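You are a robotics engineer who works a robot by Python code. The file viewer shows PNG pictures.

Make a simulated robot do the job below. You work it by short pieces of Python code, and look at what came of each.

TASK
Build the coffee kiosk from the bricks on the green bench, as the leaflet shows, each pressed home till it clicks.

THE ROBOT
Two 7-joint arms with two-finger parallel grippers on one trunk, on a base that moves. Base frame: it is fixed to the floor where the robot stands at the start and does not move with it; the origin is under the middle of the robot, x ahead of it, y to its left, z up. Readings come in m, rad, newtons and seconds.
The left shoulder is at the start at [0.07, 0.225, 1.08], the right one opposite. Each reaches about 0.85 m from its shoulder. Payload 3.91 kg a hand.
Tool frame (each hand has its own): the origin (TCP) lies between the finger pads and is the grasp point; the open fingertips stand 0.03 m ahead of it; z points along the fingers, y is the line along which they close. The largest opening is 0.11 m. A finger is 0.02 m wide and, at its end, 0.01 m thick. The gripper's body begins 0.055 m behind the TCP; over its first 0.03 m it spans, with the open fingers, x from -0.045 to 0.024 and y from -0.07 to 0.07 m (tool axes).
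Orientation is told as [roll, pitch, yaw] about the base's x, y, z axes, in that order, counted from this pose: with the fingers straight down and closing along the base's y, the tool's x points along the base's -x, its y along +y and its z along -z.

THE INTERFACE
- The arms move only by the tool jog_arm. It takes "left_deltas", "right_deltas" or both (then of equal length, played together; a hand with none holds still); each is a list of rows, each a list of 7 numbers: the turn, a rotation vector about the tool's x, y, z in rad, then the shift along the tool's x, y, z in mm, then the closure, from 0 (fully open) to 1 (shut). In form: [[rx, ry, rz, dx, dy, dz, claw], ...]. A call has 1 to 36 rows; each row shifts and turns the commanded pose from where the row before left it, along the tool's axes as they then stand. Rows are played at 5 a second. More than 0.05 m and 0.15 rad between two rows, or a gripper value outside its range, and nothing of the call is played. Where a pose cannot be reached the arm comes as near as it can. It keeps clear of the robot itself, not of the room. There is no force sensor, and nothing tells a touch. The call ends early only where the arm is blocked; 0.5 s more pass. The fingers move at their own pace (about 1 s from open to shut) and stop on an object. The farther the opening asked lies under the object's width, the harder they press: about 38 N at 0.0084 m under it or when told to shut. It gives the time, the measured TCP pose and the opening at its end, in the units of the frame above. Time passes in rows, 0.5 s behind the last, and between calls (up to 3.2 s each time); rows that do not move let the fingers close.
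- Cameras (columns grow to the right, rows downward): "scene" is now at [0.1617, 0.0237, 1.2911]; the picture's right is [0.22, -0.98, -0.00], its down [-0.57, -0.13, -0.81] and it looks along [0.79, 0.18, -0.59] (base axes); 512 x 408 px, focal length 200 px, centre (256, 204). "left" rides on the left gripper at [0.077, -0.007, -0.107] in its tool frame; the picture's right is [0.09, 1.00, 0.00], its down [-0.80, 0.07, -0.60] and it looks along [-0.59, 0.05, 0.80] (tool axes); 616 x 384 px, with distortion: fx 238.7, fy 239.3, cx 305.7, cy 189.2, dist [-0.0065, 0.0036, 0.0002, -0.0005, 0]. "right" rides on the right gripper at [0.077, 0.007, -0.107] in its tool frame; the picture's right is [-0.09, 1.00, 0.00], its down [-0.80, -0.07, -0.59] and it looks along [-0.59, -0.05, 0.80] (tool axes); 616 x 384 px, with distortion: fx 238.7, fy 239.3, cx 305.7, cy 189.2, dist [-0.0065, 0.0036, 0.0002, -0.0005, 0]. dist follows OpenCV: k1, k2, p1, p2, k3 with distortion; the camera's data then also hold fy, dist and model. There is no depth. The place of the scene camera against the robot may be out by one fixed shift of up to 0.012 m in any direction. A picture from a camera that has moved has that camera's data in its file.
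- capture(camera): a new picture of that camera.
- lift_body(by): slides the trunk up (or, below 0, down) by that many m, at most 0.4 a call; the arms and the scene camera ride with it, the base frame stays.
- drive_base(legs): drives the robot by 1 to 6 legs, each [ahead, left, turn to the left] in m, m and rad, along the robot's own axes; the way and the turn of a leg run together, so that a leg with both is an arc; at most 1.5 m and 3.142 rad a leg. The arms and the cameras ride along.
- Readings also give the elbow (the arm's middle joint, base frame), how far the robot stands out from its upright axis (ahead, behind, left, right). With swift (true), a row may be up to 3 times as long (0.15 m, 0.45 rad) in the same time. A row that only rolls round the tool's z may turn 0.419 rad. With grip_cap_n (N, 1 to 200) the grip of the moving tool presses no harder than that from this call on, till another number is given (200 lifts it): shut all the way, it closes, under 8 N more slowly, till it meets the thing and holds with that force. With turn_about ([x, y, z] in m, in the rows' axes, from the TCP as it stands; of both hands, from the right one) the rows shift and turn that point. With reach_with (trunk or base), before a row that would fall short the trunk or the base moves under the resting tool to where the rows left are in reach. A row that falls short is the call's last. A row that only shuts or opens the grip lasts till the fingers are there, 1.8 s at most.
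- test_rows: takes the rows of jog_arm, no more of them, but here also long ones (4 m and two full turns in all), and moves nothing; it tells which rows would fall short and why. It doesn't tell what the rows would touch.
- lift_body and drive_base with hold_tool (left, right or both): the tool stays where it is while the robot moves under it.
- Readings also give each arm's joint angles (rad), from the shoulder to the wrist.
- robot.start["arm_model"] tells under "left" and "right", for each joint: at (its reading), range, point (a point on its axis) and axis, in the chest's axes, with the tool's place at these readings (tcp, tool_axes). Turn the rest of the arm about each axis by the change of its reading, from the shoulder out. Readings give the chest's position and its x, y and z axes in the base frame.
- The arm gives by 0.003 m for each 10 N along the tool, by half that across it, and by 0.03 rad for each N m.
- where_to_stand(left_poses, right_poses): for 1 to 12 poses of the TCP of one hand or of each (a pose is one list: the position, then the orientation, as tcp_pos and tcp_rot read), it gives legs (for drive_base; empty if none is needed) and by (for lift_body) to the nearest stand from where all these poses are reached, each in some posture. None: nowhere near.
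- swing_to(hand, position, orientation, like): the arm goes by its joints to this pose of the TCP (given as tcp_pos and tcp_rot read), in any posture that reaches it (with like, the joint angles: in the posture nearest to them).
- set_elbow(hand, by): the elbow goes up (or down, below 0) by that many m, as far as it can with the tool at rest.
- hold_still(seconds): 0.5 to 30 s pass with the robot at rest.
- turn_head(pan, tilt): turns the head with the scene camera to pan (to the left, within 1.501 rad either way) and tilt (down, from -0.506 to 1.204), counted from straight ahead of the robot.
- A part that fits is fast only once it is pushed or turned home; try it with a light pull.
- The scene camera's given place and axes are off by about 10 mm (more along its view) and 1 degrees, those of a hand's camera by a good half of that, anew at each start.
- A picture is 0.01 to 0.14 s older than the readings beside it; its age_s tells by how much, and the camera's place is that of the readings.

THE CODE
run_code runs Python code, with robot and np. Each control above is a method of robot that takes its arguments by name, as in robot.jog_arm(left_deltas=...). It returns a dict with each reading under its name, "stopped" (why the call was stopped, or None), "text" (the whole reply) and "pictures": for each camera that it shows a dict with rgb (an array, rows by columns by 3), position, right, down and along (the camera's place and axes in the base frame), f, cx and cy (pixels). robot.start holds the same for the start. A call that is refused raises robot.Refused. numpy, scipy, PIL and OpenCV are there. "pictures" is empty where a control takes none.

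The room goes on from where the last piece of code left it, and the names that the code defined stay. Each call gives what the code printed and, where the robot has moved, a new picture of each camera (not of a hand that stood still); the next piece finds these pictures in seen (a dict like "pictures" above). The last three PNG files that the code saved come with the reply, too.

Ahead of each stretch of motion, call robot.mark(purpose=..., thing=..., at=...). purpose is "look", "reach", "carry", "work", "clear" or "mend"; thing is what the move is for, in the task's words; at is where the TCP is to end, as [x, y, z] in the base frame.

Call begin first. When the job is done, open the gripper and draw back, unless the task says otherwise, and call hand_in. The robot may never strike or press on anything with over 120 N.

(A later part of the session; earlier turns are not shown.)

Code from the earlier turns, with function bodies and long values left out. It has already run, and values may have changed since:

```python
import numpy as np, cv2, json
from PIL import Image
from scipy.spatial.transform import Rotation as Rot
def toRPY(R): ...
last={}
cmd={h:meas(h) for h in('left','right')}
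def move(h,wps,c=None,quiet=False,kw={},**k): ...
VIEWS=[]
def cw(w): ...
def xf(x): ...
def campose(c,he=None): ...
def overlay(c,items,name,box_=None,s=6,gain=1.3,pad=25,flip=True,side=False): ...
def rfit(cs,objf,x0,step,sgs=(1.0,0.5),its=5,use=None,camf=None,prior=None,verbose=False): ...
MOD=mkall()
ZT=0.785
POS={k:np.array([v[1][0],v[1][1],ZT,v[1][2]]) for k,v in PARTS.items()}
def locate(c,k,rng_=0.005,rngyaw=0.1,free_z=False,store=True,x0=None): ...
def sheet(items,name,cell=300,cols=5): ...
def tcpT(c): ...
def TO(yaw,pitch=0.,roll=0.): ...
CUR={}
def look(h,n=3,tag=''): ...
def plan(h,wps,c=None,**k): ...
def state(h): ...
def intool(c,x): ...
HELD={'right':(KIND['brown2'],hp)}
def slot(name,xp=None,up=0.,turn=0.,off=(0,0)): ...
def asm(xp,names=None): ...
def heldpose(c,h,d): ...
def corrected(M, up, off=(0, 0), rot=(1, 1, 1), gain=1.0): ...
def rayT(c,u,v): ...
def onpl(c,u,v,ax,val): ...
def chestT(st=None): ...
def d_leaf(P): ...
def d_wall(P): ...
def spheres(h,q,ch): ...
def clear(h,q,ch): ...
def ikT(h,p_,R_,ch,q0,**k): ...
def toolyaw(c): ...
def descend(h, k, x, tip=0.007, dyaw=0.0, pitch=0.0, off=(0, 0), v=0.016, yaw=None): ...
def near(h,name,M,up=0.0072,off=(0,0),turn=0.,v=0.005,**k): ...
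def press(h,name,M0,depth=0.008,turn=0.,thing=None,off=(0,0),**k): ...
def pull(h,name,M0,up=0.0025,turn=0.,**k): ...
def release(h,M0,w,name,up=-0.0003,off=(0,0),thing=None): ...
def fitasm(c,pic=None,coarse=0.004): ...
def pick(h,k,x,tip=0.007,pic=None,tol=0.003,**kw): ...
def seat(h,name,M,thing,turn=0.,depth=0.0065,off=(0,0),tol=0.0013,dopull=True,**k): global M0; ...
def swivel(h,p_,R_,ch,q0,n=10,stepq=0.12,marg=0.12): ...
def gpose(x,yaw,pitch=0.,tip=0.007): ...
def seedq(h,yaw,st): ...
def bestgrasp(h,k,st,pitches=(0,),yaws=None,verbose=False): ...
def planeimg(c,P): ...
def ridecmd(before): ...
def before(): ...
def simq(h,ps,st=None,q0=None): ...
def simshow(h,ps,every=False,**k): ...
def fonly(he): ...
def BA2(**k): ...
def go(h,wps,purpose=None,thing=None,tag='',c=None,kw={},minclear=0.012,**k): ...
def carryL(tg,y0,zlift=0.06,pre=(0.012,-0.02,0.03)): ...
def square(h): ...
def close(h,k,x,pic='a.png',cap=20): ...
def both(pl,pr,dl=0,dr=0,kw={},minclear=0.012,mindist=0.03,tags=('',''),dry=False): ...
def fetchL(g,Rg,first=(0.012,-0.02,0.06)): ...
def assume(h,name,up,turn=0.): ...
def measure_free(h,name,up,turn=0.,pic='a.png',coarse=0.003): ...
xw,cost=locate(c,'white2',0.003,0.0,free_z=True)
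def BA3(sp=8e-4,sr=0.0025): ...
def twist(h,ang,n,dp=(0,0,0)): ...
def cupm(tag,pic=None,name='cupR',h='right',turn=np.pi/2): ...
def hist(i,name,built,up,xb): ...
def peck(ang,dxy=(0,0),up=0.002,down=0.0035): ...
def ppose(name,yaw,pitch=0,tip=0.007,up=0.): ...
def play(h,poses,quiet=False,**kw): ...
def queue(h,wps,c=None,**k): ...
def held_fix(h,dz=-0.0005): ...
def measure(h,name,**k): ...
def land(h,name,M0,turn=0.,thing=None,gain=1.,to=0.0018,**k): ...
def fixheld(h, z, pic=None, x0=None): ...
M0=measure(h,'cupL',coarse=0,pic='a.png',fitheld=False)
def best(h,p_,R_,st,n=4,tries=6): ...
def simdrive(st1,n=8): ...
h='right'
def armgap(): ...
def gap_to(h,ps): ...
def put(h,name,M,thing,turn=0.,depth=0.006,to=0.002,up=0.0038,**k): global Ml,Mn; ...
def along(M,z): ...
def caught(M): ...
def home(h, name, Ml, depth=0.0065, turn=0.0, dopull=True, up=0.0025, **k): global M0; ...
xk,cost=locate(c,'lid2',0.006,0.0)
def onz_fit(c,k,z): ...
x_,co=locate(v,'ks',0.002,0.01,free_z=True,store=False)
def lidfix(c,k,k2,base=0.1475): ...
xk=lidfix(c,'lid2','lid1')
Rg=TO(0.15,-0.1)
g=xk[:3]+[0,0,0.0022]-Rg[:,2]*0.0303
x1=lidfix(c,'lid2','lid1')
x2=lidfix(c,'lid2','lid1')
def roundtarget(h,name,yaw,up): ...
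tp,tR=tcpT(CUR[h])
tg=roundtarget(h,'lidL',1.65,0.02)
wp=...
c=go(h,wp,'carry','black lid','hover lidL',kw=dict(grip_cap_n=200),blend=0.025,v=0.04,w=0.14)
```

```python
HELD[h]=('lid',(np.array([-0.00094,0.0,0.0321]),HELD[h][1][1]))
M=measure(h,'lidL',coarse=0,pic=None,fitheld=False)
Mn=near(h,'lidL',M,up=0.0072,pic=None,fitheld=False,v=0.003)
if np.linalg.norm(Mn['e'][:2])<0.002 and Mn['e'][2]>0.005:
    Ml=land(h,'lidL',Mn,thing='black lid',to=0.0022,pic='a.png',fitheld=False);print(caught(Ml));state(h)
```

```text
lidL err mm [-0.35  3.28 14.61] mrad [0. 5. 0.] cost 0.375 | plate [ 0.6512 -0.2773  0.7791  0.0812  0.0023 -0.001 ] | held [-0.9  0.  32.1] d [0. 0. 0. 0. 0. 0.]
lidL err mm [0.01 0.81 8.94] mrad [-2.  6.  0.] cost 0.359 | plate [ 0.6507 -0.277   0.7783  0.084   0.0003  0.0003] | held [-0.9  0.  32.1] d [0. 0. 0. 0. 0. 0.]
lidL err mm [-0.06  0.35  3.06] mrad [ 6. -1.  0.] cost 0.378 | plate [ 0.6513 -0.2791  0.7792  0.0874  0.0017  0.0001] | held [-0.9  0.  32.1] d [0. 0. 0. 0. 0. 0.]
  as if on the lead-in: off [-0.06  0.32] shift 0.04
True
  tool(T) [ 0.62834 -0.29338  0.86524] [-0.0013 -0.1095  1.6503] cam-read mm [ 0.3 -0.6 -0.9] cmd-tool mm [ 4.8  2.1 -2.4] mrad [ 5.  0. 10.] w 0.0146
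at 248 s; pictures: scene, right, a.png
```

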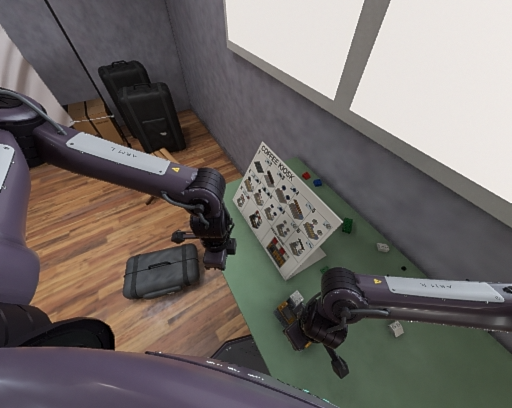

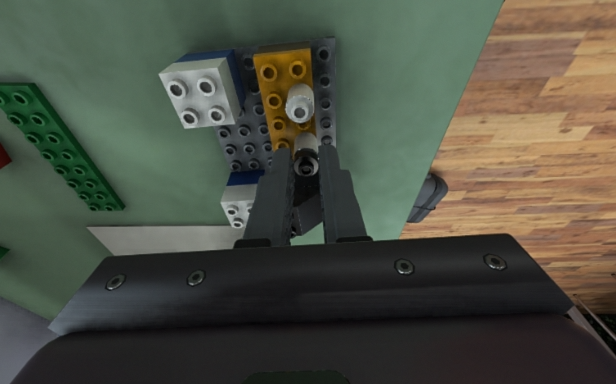

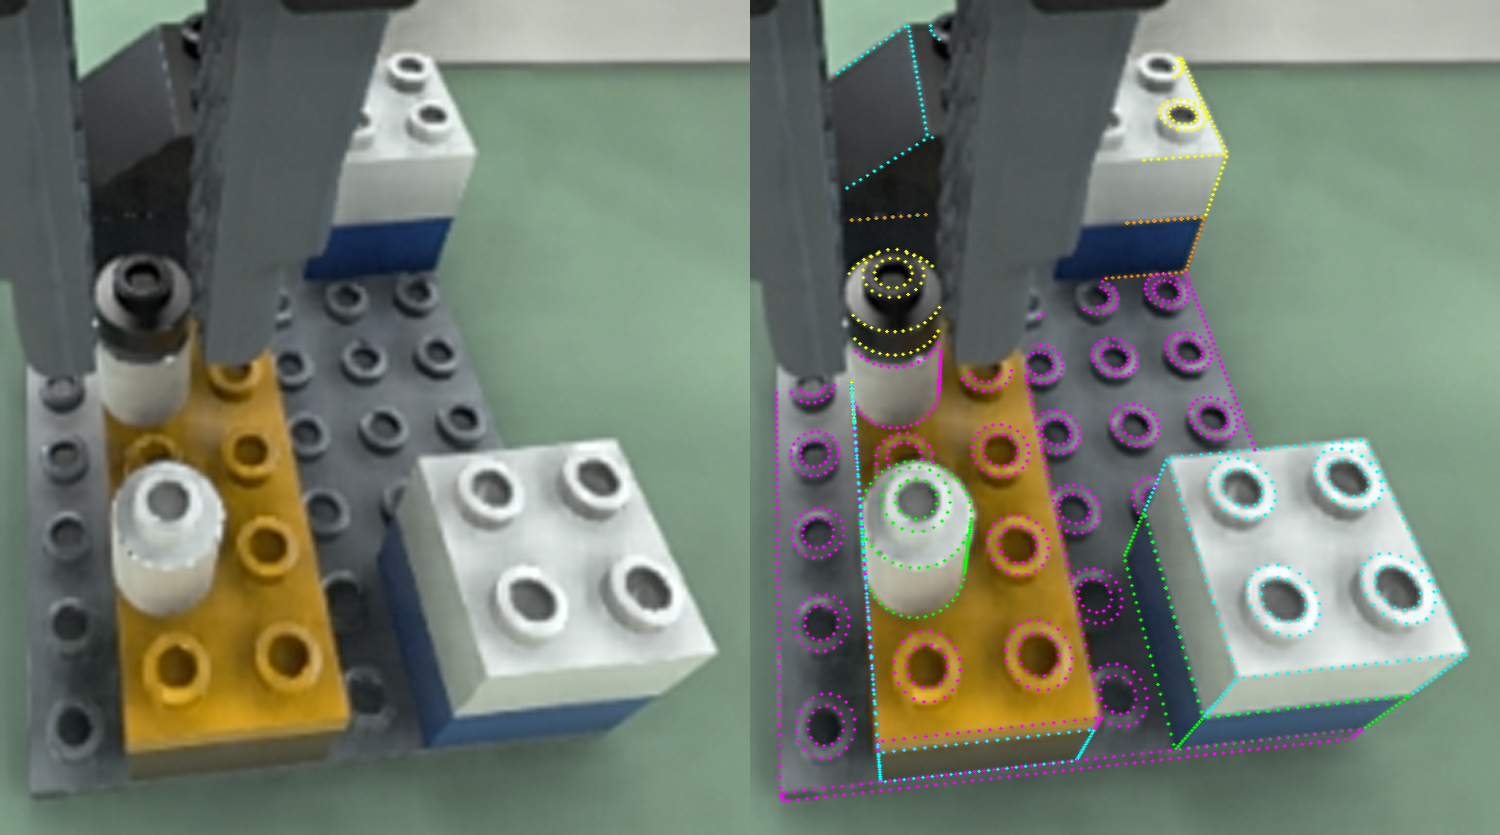

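```python
M=home(h,'lidL',Ml,depth=0.003,up=0.004,fitheld=False)
```

```text
lidL err mm [-0.09  0.33  0.22] mrad [ 7. -1.  0.] cost 0.378 | plate [ 0.6511 -0.278   0.779   0.0877  0.0026 -0.0007] | held [-0.9  0.  32.1] d [0. 0. 0. 0. 0. 0.]
  dropped mm 2.84 off [-0.08  0.49]
lidL err mm [-0.05  0.34  0.61] mrad [ 12. -23.   0.] cost 0.363 | plate [ 0.6497 -0.2779  0.7812  0.0895 -0.0068  0.0209] | held [-0.9  0.  32.1] d [0. 0. 0. 0. 0. 0.]
  hand rose mm 2.5 3.2
at 249 s; pictures: scene, a.png, b.png
```

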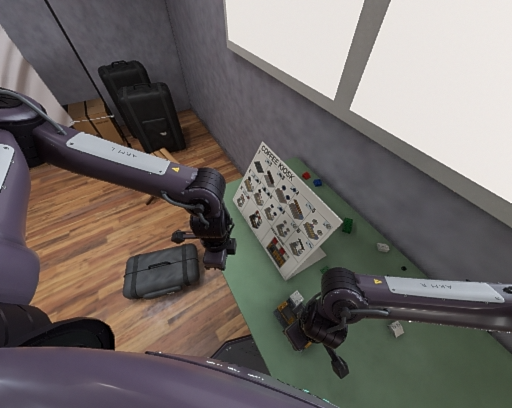

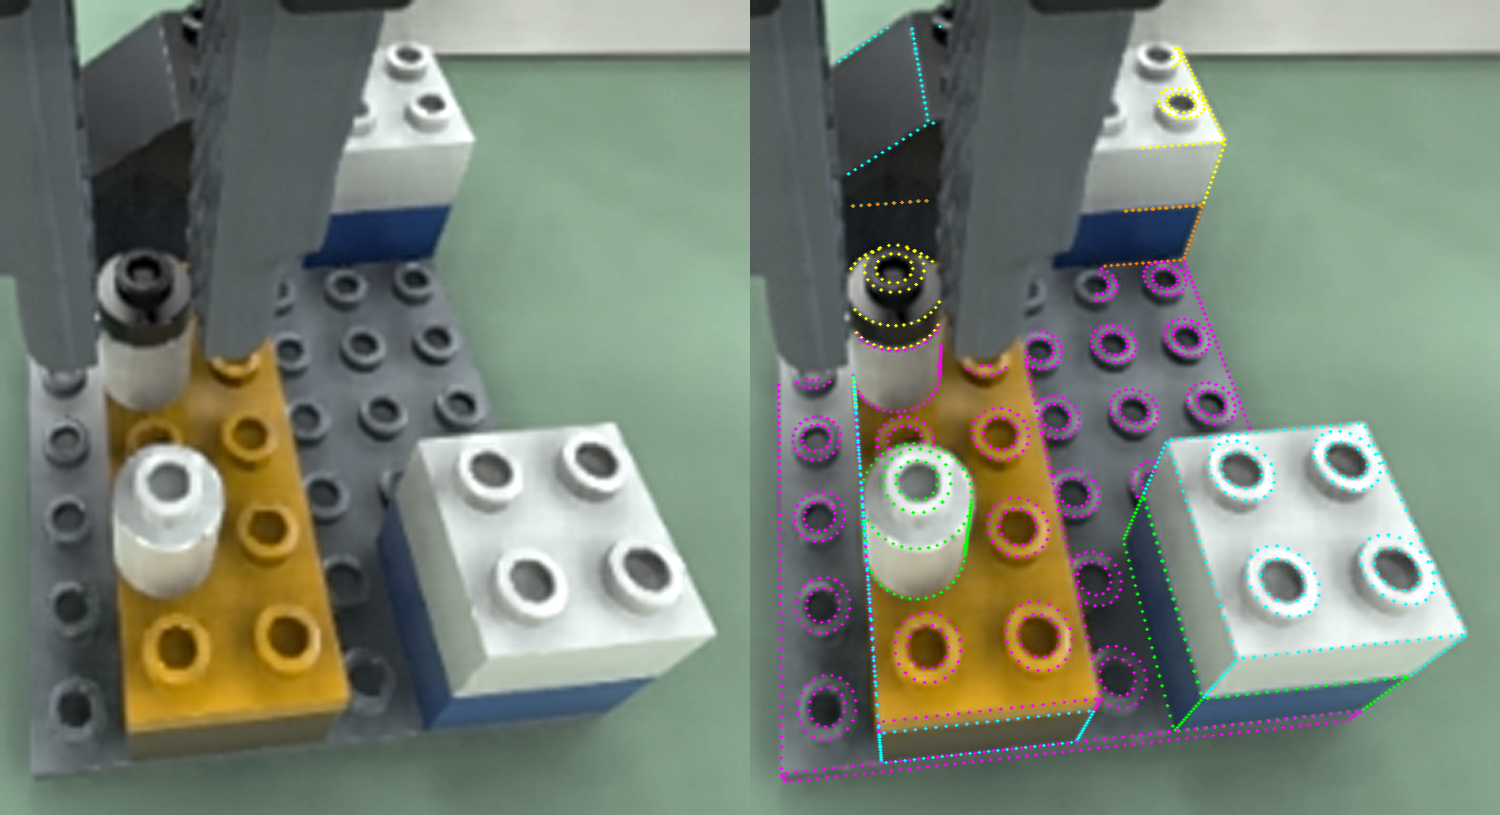

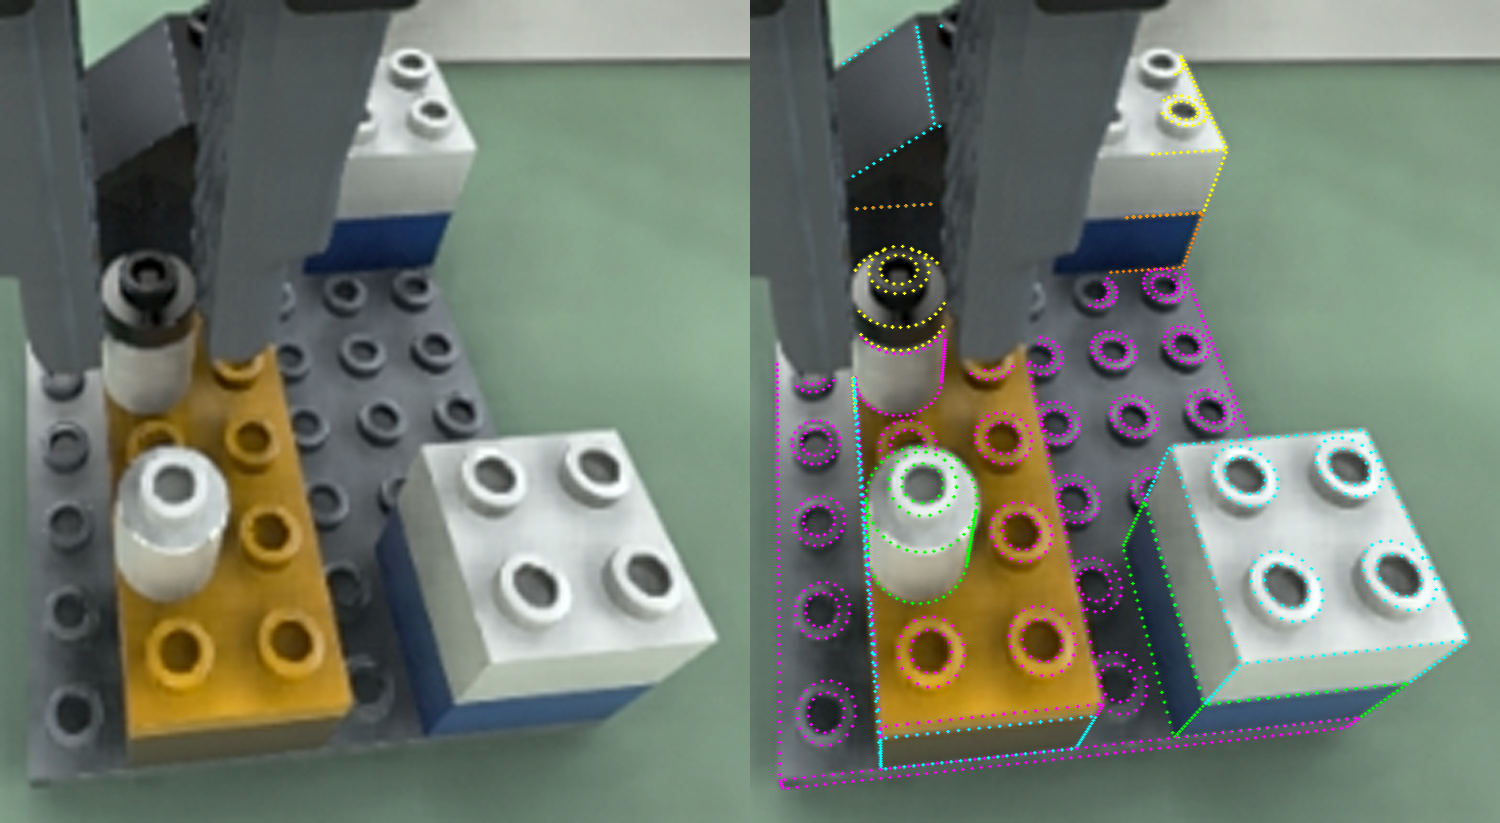

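```python
release(h,M0,0.026,'lidL',thing='black lid')
tp,tR=tcpT(CUR[h]);POS['lid1'][:2]=[1.0915,-0.340];g,Rg=gpose(POS['lid1'],0.0,-0.13,0.001)
wp=[(tp+[0,-0.002,0.03],tR),(tp+[0.04,-0.03,0.05],TO(1.45,-0.1)),(np.array([1.0,-0.345,0.885]),TO(0.2,-0.13)),(g-Rg[:,2]*0.035,Rg)]
assert gap_to(h,plan(h,wp,blend=0.025,v=0.038,w=0.14))>0.03
c=go(h,wp,'reach','black lid','pre lid1',c=cw(0.03),cfrac=(0.3,1),blend=0.025,v=0.038,w=0.14)
xk,cost=locate(c,'lid1',0.006,0.0);print(xk,cost);xw,co=locate(c,'ws2',0.006,0.05,free_z=True,store=False);print(xw,co);sheet([(c,'lid1',xk),(c,'ws2',xw)],'a.png',cols=2,cell=400)
for v,zb in ((VIEWS[128],0.7801),(c,xw[2]+0.0011)):
    a=onz_fit(v,'lid1',zb);x=POS['ws2'].copy();x[2]=zb;b=locate(v,'ws2',0.005,0.03,store=False,x0=x);print(np.linalg.norm(a[0][:2]-b[0][:2]),a,b)
```

```text
released lidL w 0.0256 t 250.7
arm to arm 0.136
sim rows 16 max err 0.0001 leaflet (np.float64(0.096), 'body') row 6 wall (np.float64(0.007), 'wrist') row 15 end q [ 1.22  0.77 -1.79  0.92 -0.98 -0.03  2.51]
Traceback (most recent call last):
  File "code139", line 5, in <module>
    c=go(h,wp,'reach','black lid','pre lid1',c=cw(0.03),cfrac=(0.3,1),blend=0.025,v=0.038,w=0.14)
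  File "code57", line 5, in go
    if min(min(a[2][0],a[2][2]) for a in o)<minclear: raise RuntimeError('NOT MOVED: clearance')
                                                      ^^^^^^^^^^^^^^^^^^^^^^^^^^^^^^^^^^^^^^^^^^
RuntimeError: NOT MOVED: clearance
at 251 s; pictures: scene, right
```

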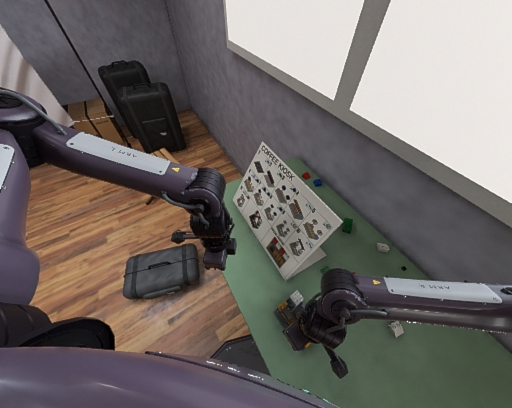

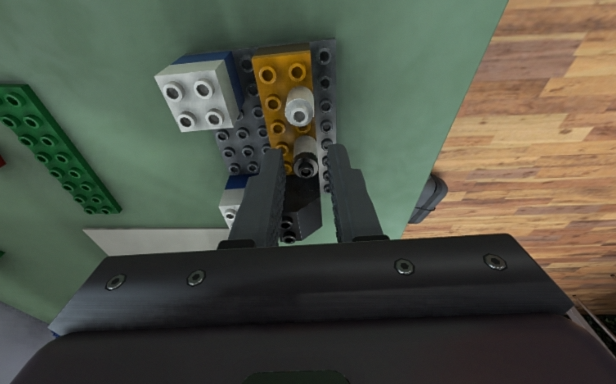

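```python
PT=-0.17;g,Rg=gpose(POS['lid1'],0.0,PT,0.001)
wp=[(tp+[0,-0.002,0.03],tR),(tp+[0.04,-0.03,0.05],TO(1.45,-0.11)),(np.array([1.0,-0.345,0.875]),TO(0.2,PT)),(g-Rg[:,2]*0.028+[-0.004,0,0],Rg)]
c=go(h,wp,'reach','black lid','pre lid1',c=cw(0.03),cfrac=(0.3,1),blend=0.025,v=0.038,w=0.14)
xk,cost=locate(c,'lid1',0.006,0.0);print(xk,cost);xw,co=locate(c,'ws2',0.006,0.05,free_z=True,store=False);print(xw,co);sheet([(c,'lid1',xk),(c,'ws2',xw)],'a.png',cols=2,cell=400)
for v,zb in ((VIEWS[128],0.7801),(c,xw[2]+0.0011)):
    a=onz_fit(v,'lid1',zb);x=POS['ws2'].copy();x[2]=zb;b=locate(v,'ws2',0.005,0.03,store=False,x0=x);print(np.linalg.norm(a[0][:2]-b[0][:2]),a,b)
simshow(h,plan(h,[(g,Rg)]));
```

```text
sim rows 15 max err 0.0001 leaflet (np.float64(0.096), 'body') row 6 wall (np.float64(0.02), 'wrist') row 14 end q [ 1.21  0.79 -1.78  0.99 -0.93 -0.1   2.54]
pre lid1 rows 15 t 254.5 q [ 1.22  0.83 -1.78  1.06 -0.94 -0.13  2.57] clear 0.21 cam 0.026 wrist
  tool(T) [ 1.07968 -0.34518  0.83939] [-0.0008 -0.1724 -0.0017] cam-read mm [ 0.2 -0.4 -1.2] cmd-tool mm [ 3.6  5.4 -1.4] mrad [6. 2. 8.] w 0.0298
[ 1.0895  -0.34122  0.77924  0.     ] 0.212
[ 1.09004 -0.24589  0.78006 -2.25562] 0.224
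0.0954562349384309 (array([ 1.0917 , -0.34038,  0.7801 ,  0.     ]), 0.203) (array([ 1.09248, -0.24493,  0.7801 , -2.26371]), 0.264)
0.09461153115542978 (array([ 1.08774, -0.34115,  0.78116,  0.     ]), 0.218) (array([ 1.08924, -0.24655,  0.78116, -2.25838]), 0.264)
sim rows 1 max err 0.0 leaflet (np.float64(0.215), 'wrist') row 0 wall (np.float64(0.018), 'wrist') row 0 end q [ 1.15  0.69 -1.8   0.81 -0.88 -0.04  2.5 ]
at 255 s; pictures: scene, right, a.png
```

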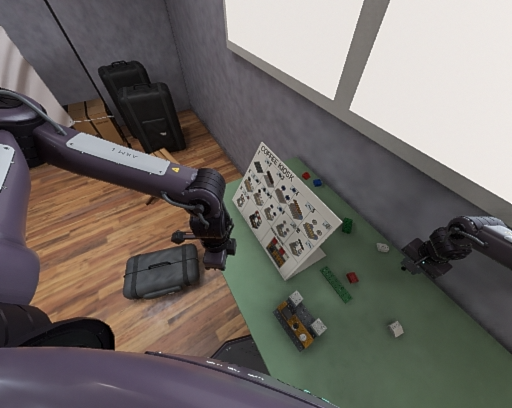

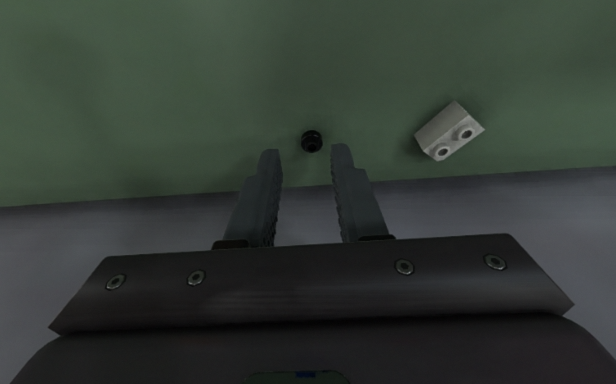

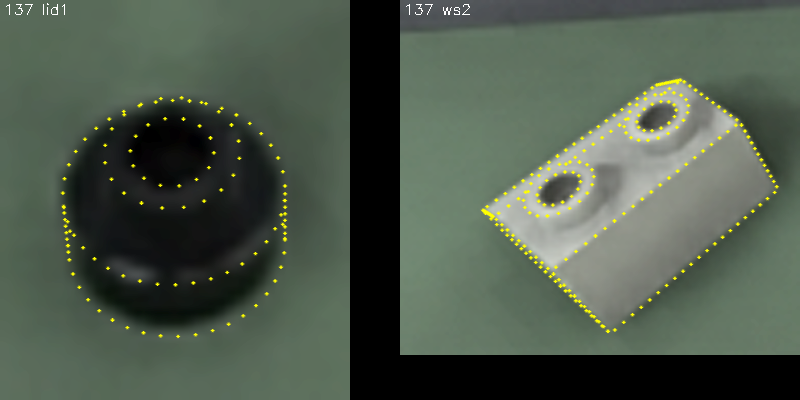

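```python
def lidfix2(c,base=0.0954):
    z=ZT
    for i in range(2):
        a=onz_fit(c,'lid1',z);x=POS['ws2'].copy();x[2]=z;b=locate(c,'ws2',0.004,0.02,store=False,x0=x);d=np.linalg.norm(a[0][:2]-b[0][:2]);zc=campose(c)[0][2];z=zc-(zc-z)*base/d
    a=onz_fit(c,'lid1',z);xw,co=locate(c,'ws2',0.002,0.0,free_z=True,store=False,x0=b[0]);print(a[0].round(4),a[1],'in tool',(intool(c,a[0])[0]*1000).round(2),'ws2 free z',xw[2].round(4));return a[0]
xk=onz_fit(c,'lid1',0.7801)[0]
Rg=TO(0.0,PT);g=xk[:3]+[0,0,0.0026]-Rg[:,2]*0.0303
r=play(h,plan(h,[(g-Rg[:,2]*0.014,Rg),(g,Rg)],v=0.012,blend=0.005),quiet=True);c=look(h,tag='down lid1');state(h)
x1=lidfix2(c);tp,tR=tcpT(c);d=x1[:3]-tp-tR[:,2]*0.0303;print('lid from fingertip',(d*1000).round(1))
if abs(d[1])<0.002 and abs(d[0])<0.003 and -0.0038<d[2]<-0.0012:
    r=play(h,[(*cmd[h],1.0)],quiet=True,grip_cap_n=20);c=look(h,tag='closed lid1');print(c['w'],last['time'])
    x2=lidfix2(c);HELD[h]=('lid',intool(c,x2));square(h);overlay(c,[(MOD['lid'],xf(x2))],'a.png',side=True,gain=2.)
```

```text
tool(T) [ 1.08301 -0.34092  0.81246] [-0.0008 -0.1722 -0.0018] cam-read mm [-0.   1.1 -0.7] cmd-tool mm [ 4.   5.2 -1.3] mrad [ 7.  5. 10.] w 0.0298
[ 1.0895 -0.3406  0.7801  0.    ] 0.302 in tool [-0.87  0.34 33.02] ws2 free z 0.7805
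lid from fingertip [ 1.3  0.3 -2.5]
0.015 257.1
[ 1.0897 -0.3401  0.7814  0.    ] 0.258 in tool [-0.99  0.03 33.88] ws2 free z 0.7821
at 257 s; pictures: scene, right, a.png
```

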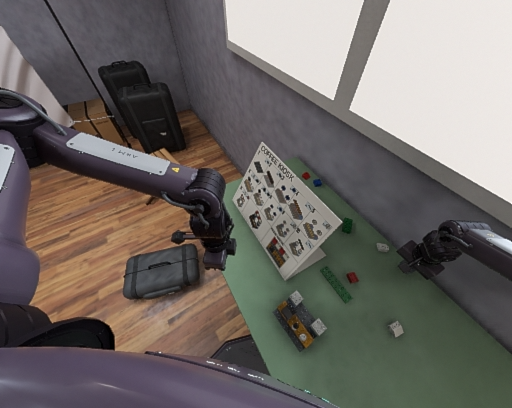

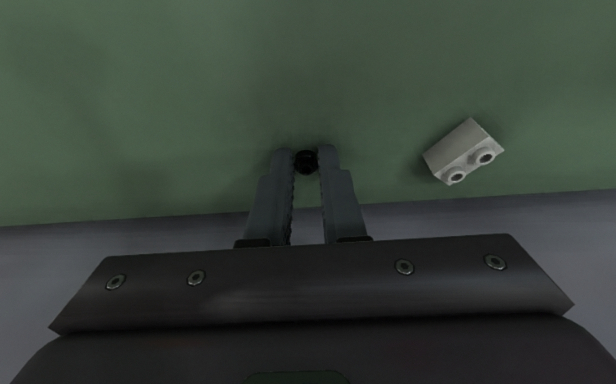

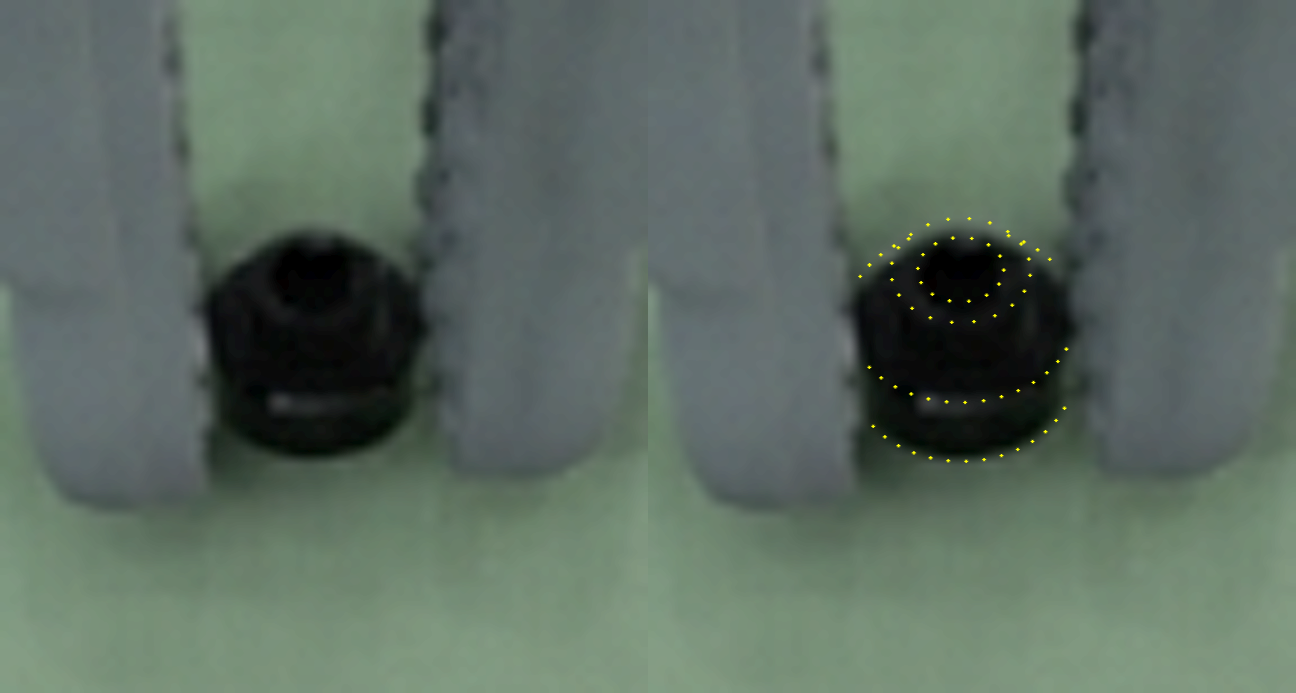

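```python
HELD[h]=('lid',(np.array([0.00015,0.00003,0.0328]),HELD[h][1][1]))
tp,tR=tcpT(CUR[h]);tg=roundtarget(h,'lidR',1.66,0.022);print(tg[0],toRPY(tg[1]))
wp=[(tp-tR[:,2]*0.03+[-0.006,0,0],tR),(np.array([1.0,-0.35,0.88]),TO(0.2,PT)),(np.array([0.70,-0.355,0.92]),tg[1]),(tg[0]+[0.005,-0.008,0.022],tg[1]),tg]
assert gap_to(h,plan(h,wp,blend=0.025,v=0.04,w=0.14))>0.03
c=go(h,wp,'carry','black lid','hover lidR',kw=dict(grip_cap_n=200),blend=0.025,v=0.04,w=0.14)
M=measure(h,'lidR',coarse=0.006,pic='a.png',fitheld=False)
overlay(c,[(MOD['lid'],heldpose(c,h,np.zeros(6)))],'b.png',side=True,gain=1.6);
```

```text
[ 0.63123 -0.32538  0.88454] [ 0.      -0.17024  1.66   ]
arm to arm 0.17
sim rows 18 max err 0.0002 leaflet (np.float64(0.117), 'body') row 8 wall (np.float64(0.022), 'wrist') row 0 end q [ 1.13  0.75 -1.98  2.24 -0.96 -0.76  1.92]
hover lidR rows 18 t 261.8 q [ 1.14  0.72 -1.99  2.25 -0.98 -0.77  1.98] clear 0.141 body 0.187 upper
  tool(T) [ 0.63121 -0.32209  0.8814 ] [ 0.0028 -0.1687  1.659 ] cam-read mm [-2.3 -0.  -0.6] cmd-tool mm [ 4.1  1.  -0.3] mrad [10. -0. 11.] w 0.0143
lidR err mm [ 0.09  3.65 18.3 ] mrad [-2.  3.  0.] cost 0.359 | plate [ 0.6512 -0.2784  0.7796  0.0892  0.0002 -0.0005] | held [ 0.2  0.  32.8] d [0. 0. 0. 0. 0. 0.]
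at 262 s; pictures: scene, right, a.png, b.png
```

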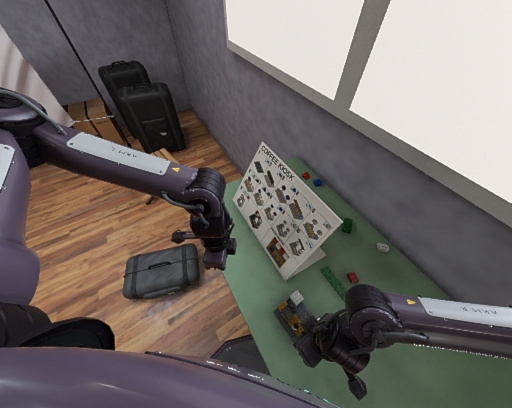

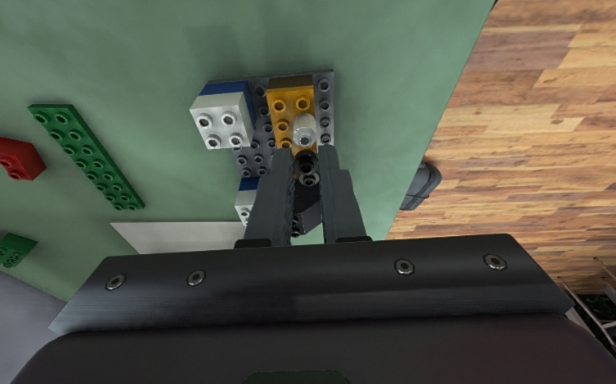

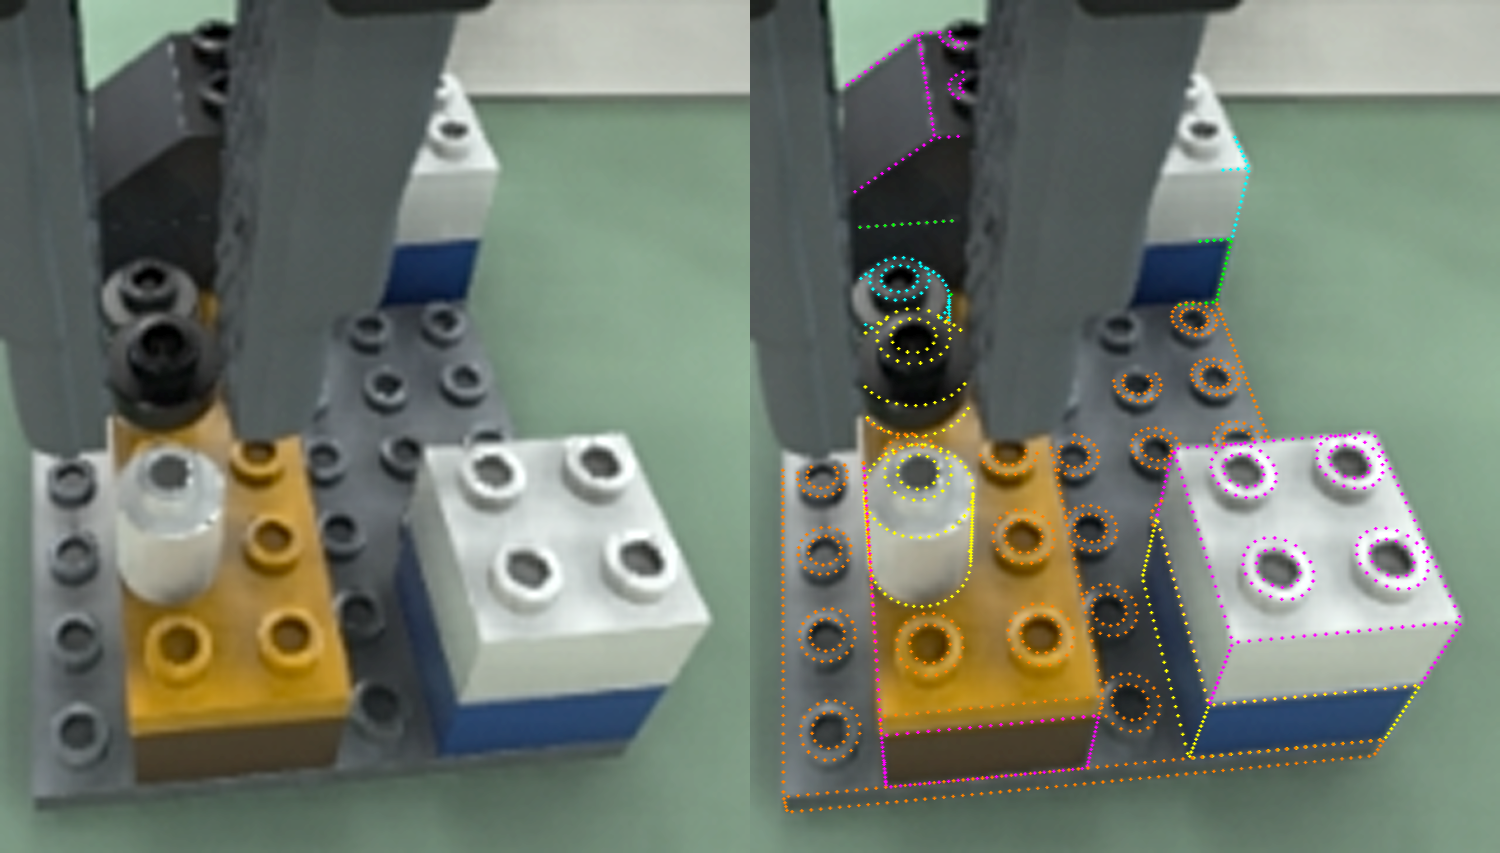

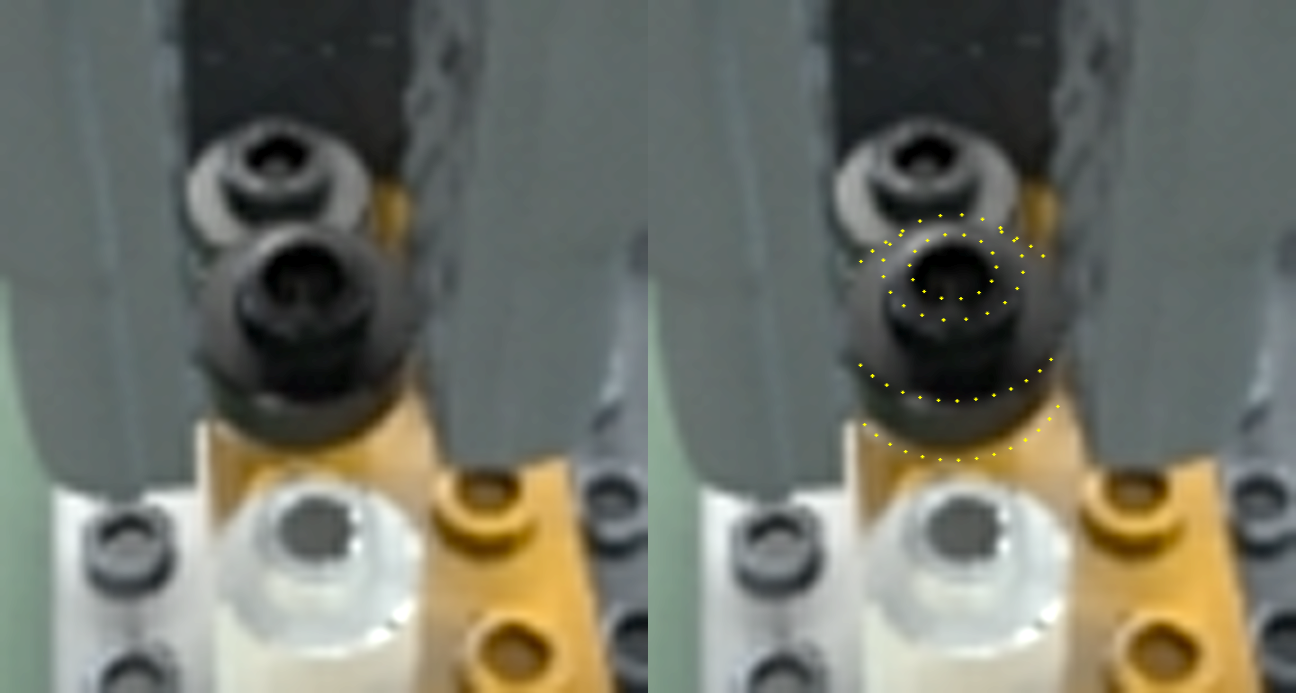

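```python
HELD0=HELD[h];c=CUR[h];print(Rot.from_matrix(HELD0[1][1]).as_rotvec(),HELD0[1][1][:,2])
c8=look(h,n=8,tag='hover lidR b');c=c8
def lidpose(c,x):  # x: centre shift (3), turn about tool y, about the lid's middle
    hp,hR=HELD0[1];tp,tR=tcpT(c);dR=Rot.from_rotvec([0,x[3],0]).as_matrix();ctr=hp+hR[:,2]*0.0042;R2=dR@hR
    return tp+tR@(ctr+x[:3]-R2[:,2]*0.0042),tR@R2
ims=[]
for a in (-0.3,-0.2,-0.1,0,0.1,0.2,0.3):
    x,cost,sd=rfit(c,lambda x,c:[(MOD['lid'],lidpose(c,x),0)],[0,0,0,a],[3e-4,3e-4,0,0]);pr=lidpose(c,x);print(a,(x[:3]*1000).round(2),cost,'axis in tool',(tcpT(c)[1].T@pr[1][:,2]).round(3))
    ims.append(overlay(c,[(MOD['lid'],pr)],None,[286,142,326,182],s=9,gain=2.2))
ims.append(overlay(c,[(MOD['lid'],(pr[0]+[0,0.05,0],pr[1]))],None,[286,142,326,182],s=9,gain=2.2))
Image.fromarray(np.concatenate([np.concatenate(ims[:4],1),np.concatenate(ims[4:],1)])).save('a.png')
```

```text
[ 0.      -2.97135  0.     ] [-0.16942  0.      -0.98554]
-0.3 [-0.49  0.25  0.  ] 0.57 axis in tool [ 0.129  0.    -0.992]
-0.2 [-0.51  0.22  0.  ] 0.555 axis in tool [ 0.03  0.   -1.  ]
-0.1 [-0.35  0.16  0.  ] 0.556 axis in tool [-0.07   0.    -0.998]
0 [-0.09  0.41  0.  ] 0.591 axis in tool [-0.169  0.    -0.986]
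0.1 [0.13 0.86 0.  ] 0.657 axis in tool [-0.267  0.    -0.964]
0.2 [0.24 1.07 0.  ] 0.656 axis in tool [-0.362  0.    -0.932]
0.3 [0.78 0.61 0.  ] 0.651 axis in tool [-0.453  0.    -0.891]
at 262 s; pictures: a.png
```

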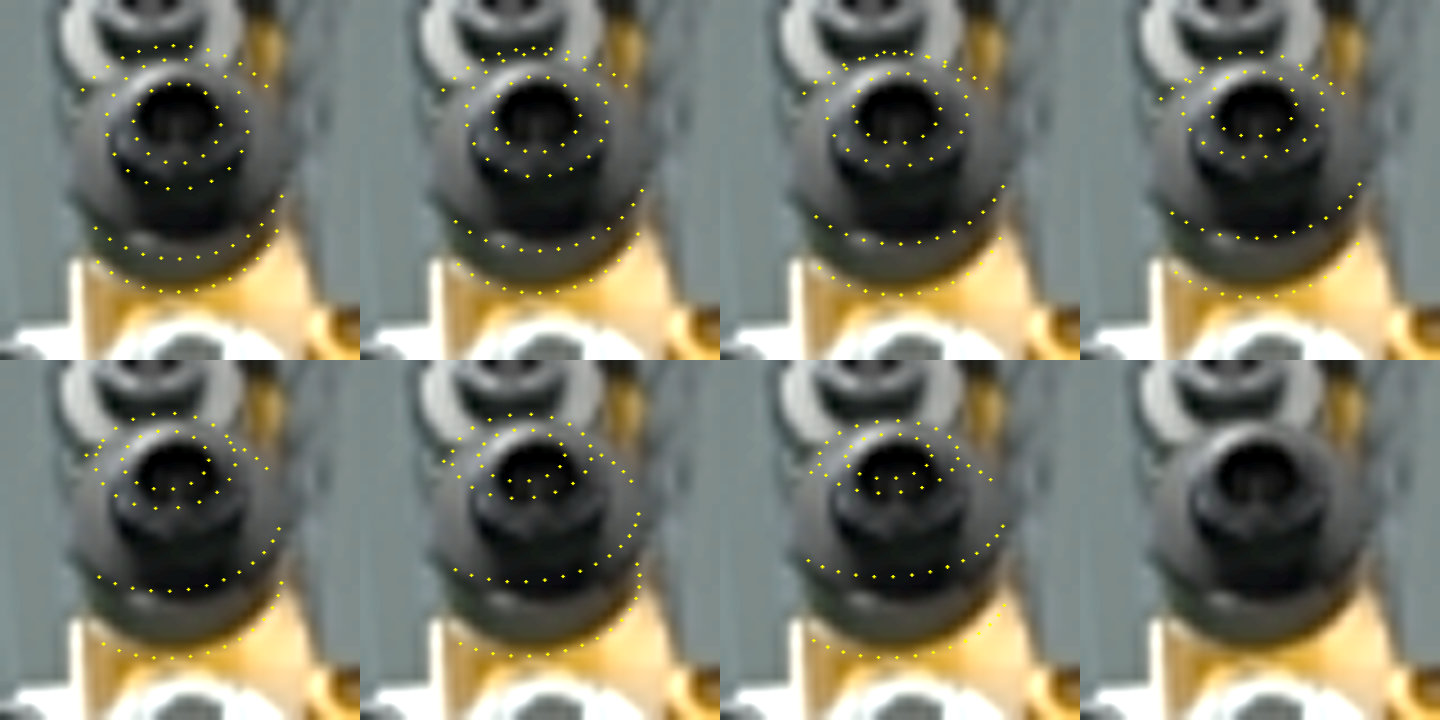

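```python
ids=[v['id'] for v in VIEWS if v['tag'] in('closed lid2','hover lidL','press lidL','closed lid1','hover lidR b')];print([(i,VIEWS[i]['tag']) for i in ids])
ims=[]
for i in ids:
    im=cv2.resize(VIEWS[i]['rgb'][144:182,291:321],None,fx=10,fy=10,interpolation=cv2.INTER_CUBIC)[::-1,::-1];im=(255*np.clip(im/255.*1.8,0,1)**0.7).astype(np.uint8).copy()
    for y in range(0,380,20): cv2.line(im,(0,y),(14,y),(255,255,0),1)
    ims.append(im)
Image.fromarray(np.concatenate(ims,1)).save('a.png')
import matplotlib;matplotlib.use('Agg');import matplotlib.pyplot as plt
plt.figure(figsize=(12,6))
for i in ids: plt.plot(np.arange(144,182),np.sqrt(VIEWS[i]['rgb'][144:182,305:308].astype(float).mean((1,2))),'.-',label=VIEWS[i]['tag'])
plt.legend();plt.grid();plt.savefig('b.png')
```

```text
[(130, 'closed lid2'), (131, 'hover lidL'), (134, 'press lidL'), (139, 'closed lid1'), (141, 'hover lidR b')]
Traceback (most recent call last):
  File "code144", line 8, in <module>
    import matplotlib;matplotlib.use('Agg');import matplotlib.pyplot as plt
    ^^^^^^^^^^^^^^^^^
ModuleNotFoundError: No module named 'matplotlib'
at 262 s; pictures: a.png
```

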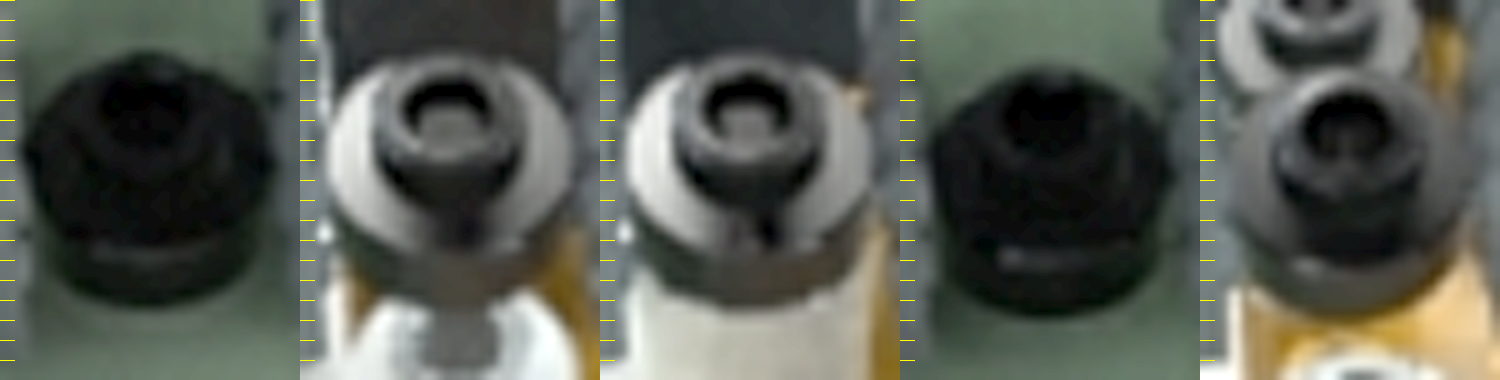

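```python
HELD[h]=('lid',(np.array([-0.00065,0.00005,0.0328]),Rot.from_rotvec([0,-0.14,0]).as_matrix()@HELD0[1][1]));print(HELD[h][1][1][:,2])
M=measure(h,'lidR',coarse=0,pic=None,fitheld=False)
a=corrected(M,0.008,rot=(1,1,0));r=move(h,[a],v=0.004,w=0.04,quiet=True);c=look(h,tag='near lidR');state(h)
Mn=measure(h,'lidR',coarse=0.003,pic='a.png',fitheld=False)
overlay(c,[(MOD['lid'],heldpose(c,h,np.zeros(6)))],'b.png',side=True,gain=1.6);
```

```text
[-0.03024  0.      -0.99954]
lidR err mm [ 0.07  4.45 18.43] mrad [138.   3.   0.] cost 0.359 | plate [ 0.6512 -0.2784  0.7796  0.0892  0.0002 -0.0005] | held [-0.6  0.1 32.8] d [0. 0. 0. 0. 0. 0.]
  tool(T) [ 0.62898 -0.32105  0.87203] [ 0.0001 -0.0364  1.6602] cam-read mm [-2.5 -0.3 -2.1] cmd-tool mm [ 6.1  0.  -0.8] mrad [ 5.  0. 10.] w 0.0143
lidR err mm [-1.2   0.59  9.1 ] mrad [ 6. -0.  0.] cost 0.331 | plate [ 0.6504 -0.2777  0.779   0.0881  0.0003  0.0006] | held [-0.6  0.  32.8] d [0. 0. 0. 0. 0. 0.]
at 263 s; pictures: scene, right, a.png, b.png
```

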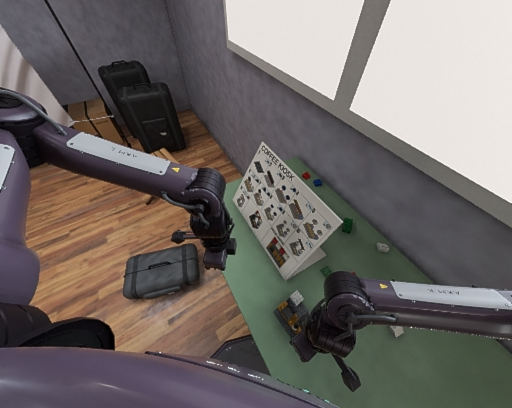

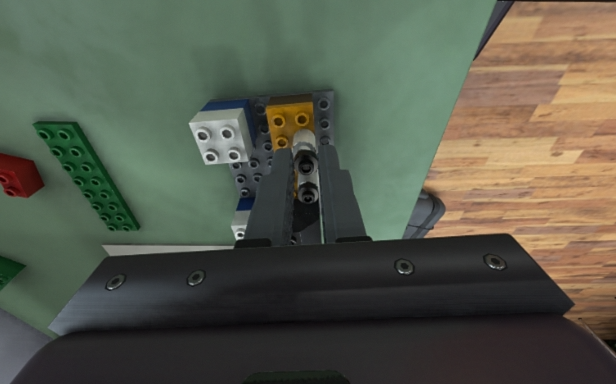

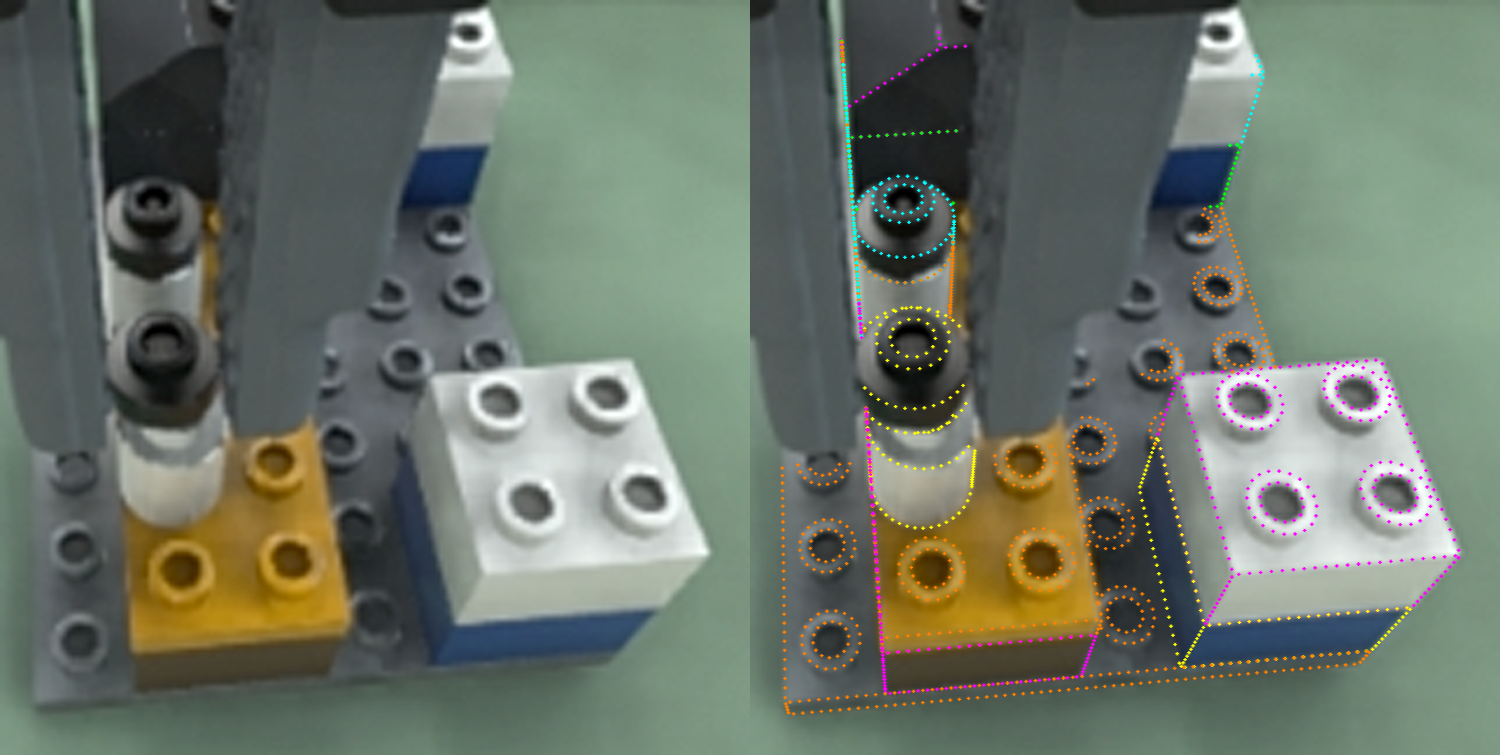

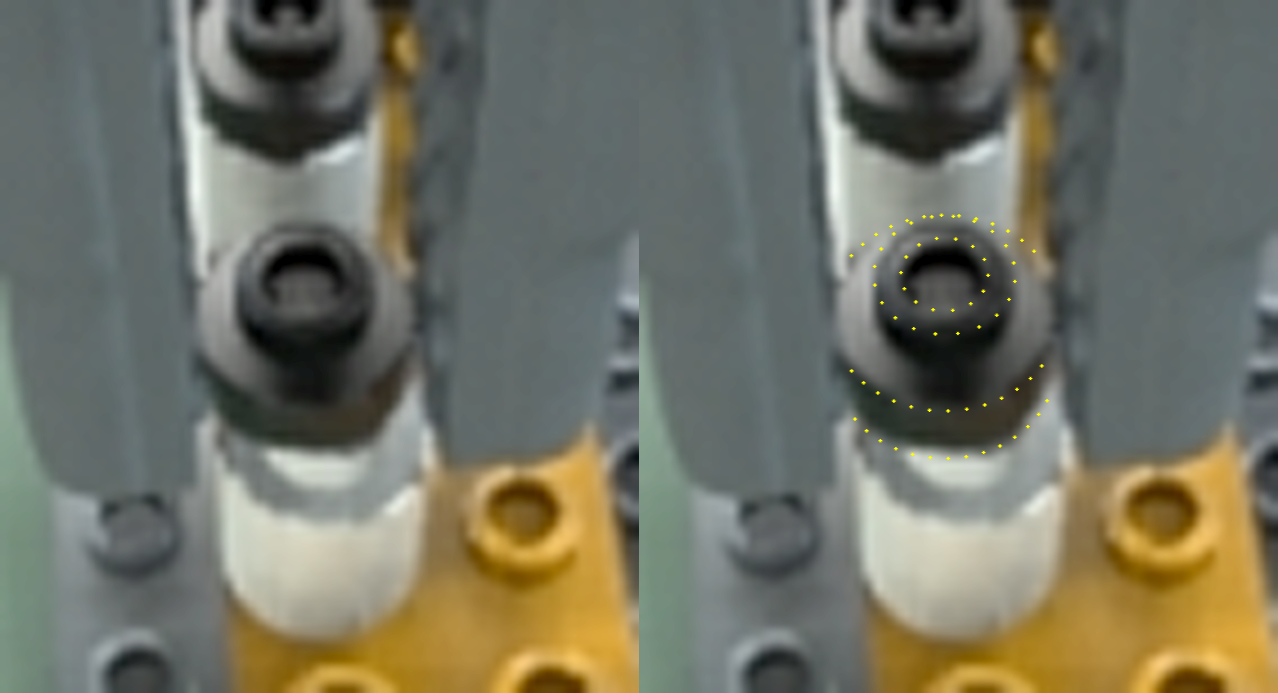

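```python
Ml=land(h,'lidR',Mn,thing='black lid',to=0.002,pic='a.png',fitheld=False);print(caught(Ml));state(h)
```

```text
lidR err mm [-0.14  0.38  5.42] mrad [ 1. -2.  0.] cost 0.342 | plate [ 0.6519 -0.2772  0.7785  0.0906 -0.0007 -0.0006] | held [-0.6  0.  32.8] d [0. 0. 0. 0. 0. 0.]
  as if on the lead-in: off [-0.02  1.79] shift -2.32
False
  tool(T) [ 0.63155 -0.3204   0.86785] [-0.0021 -0.0304  1.6607] cam-read mm [-0.9  0.3 -3.2] cmd-tool mm [ 4.8 -1.1 -3.7] mrad [ 9.  3. 10.] w 0.0143
at 264 s; pictures: scene, right, a.png
```

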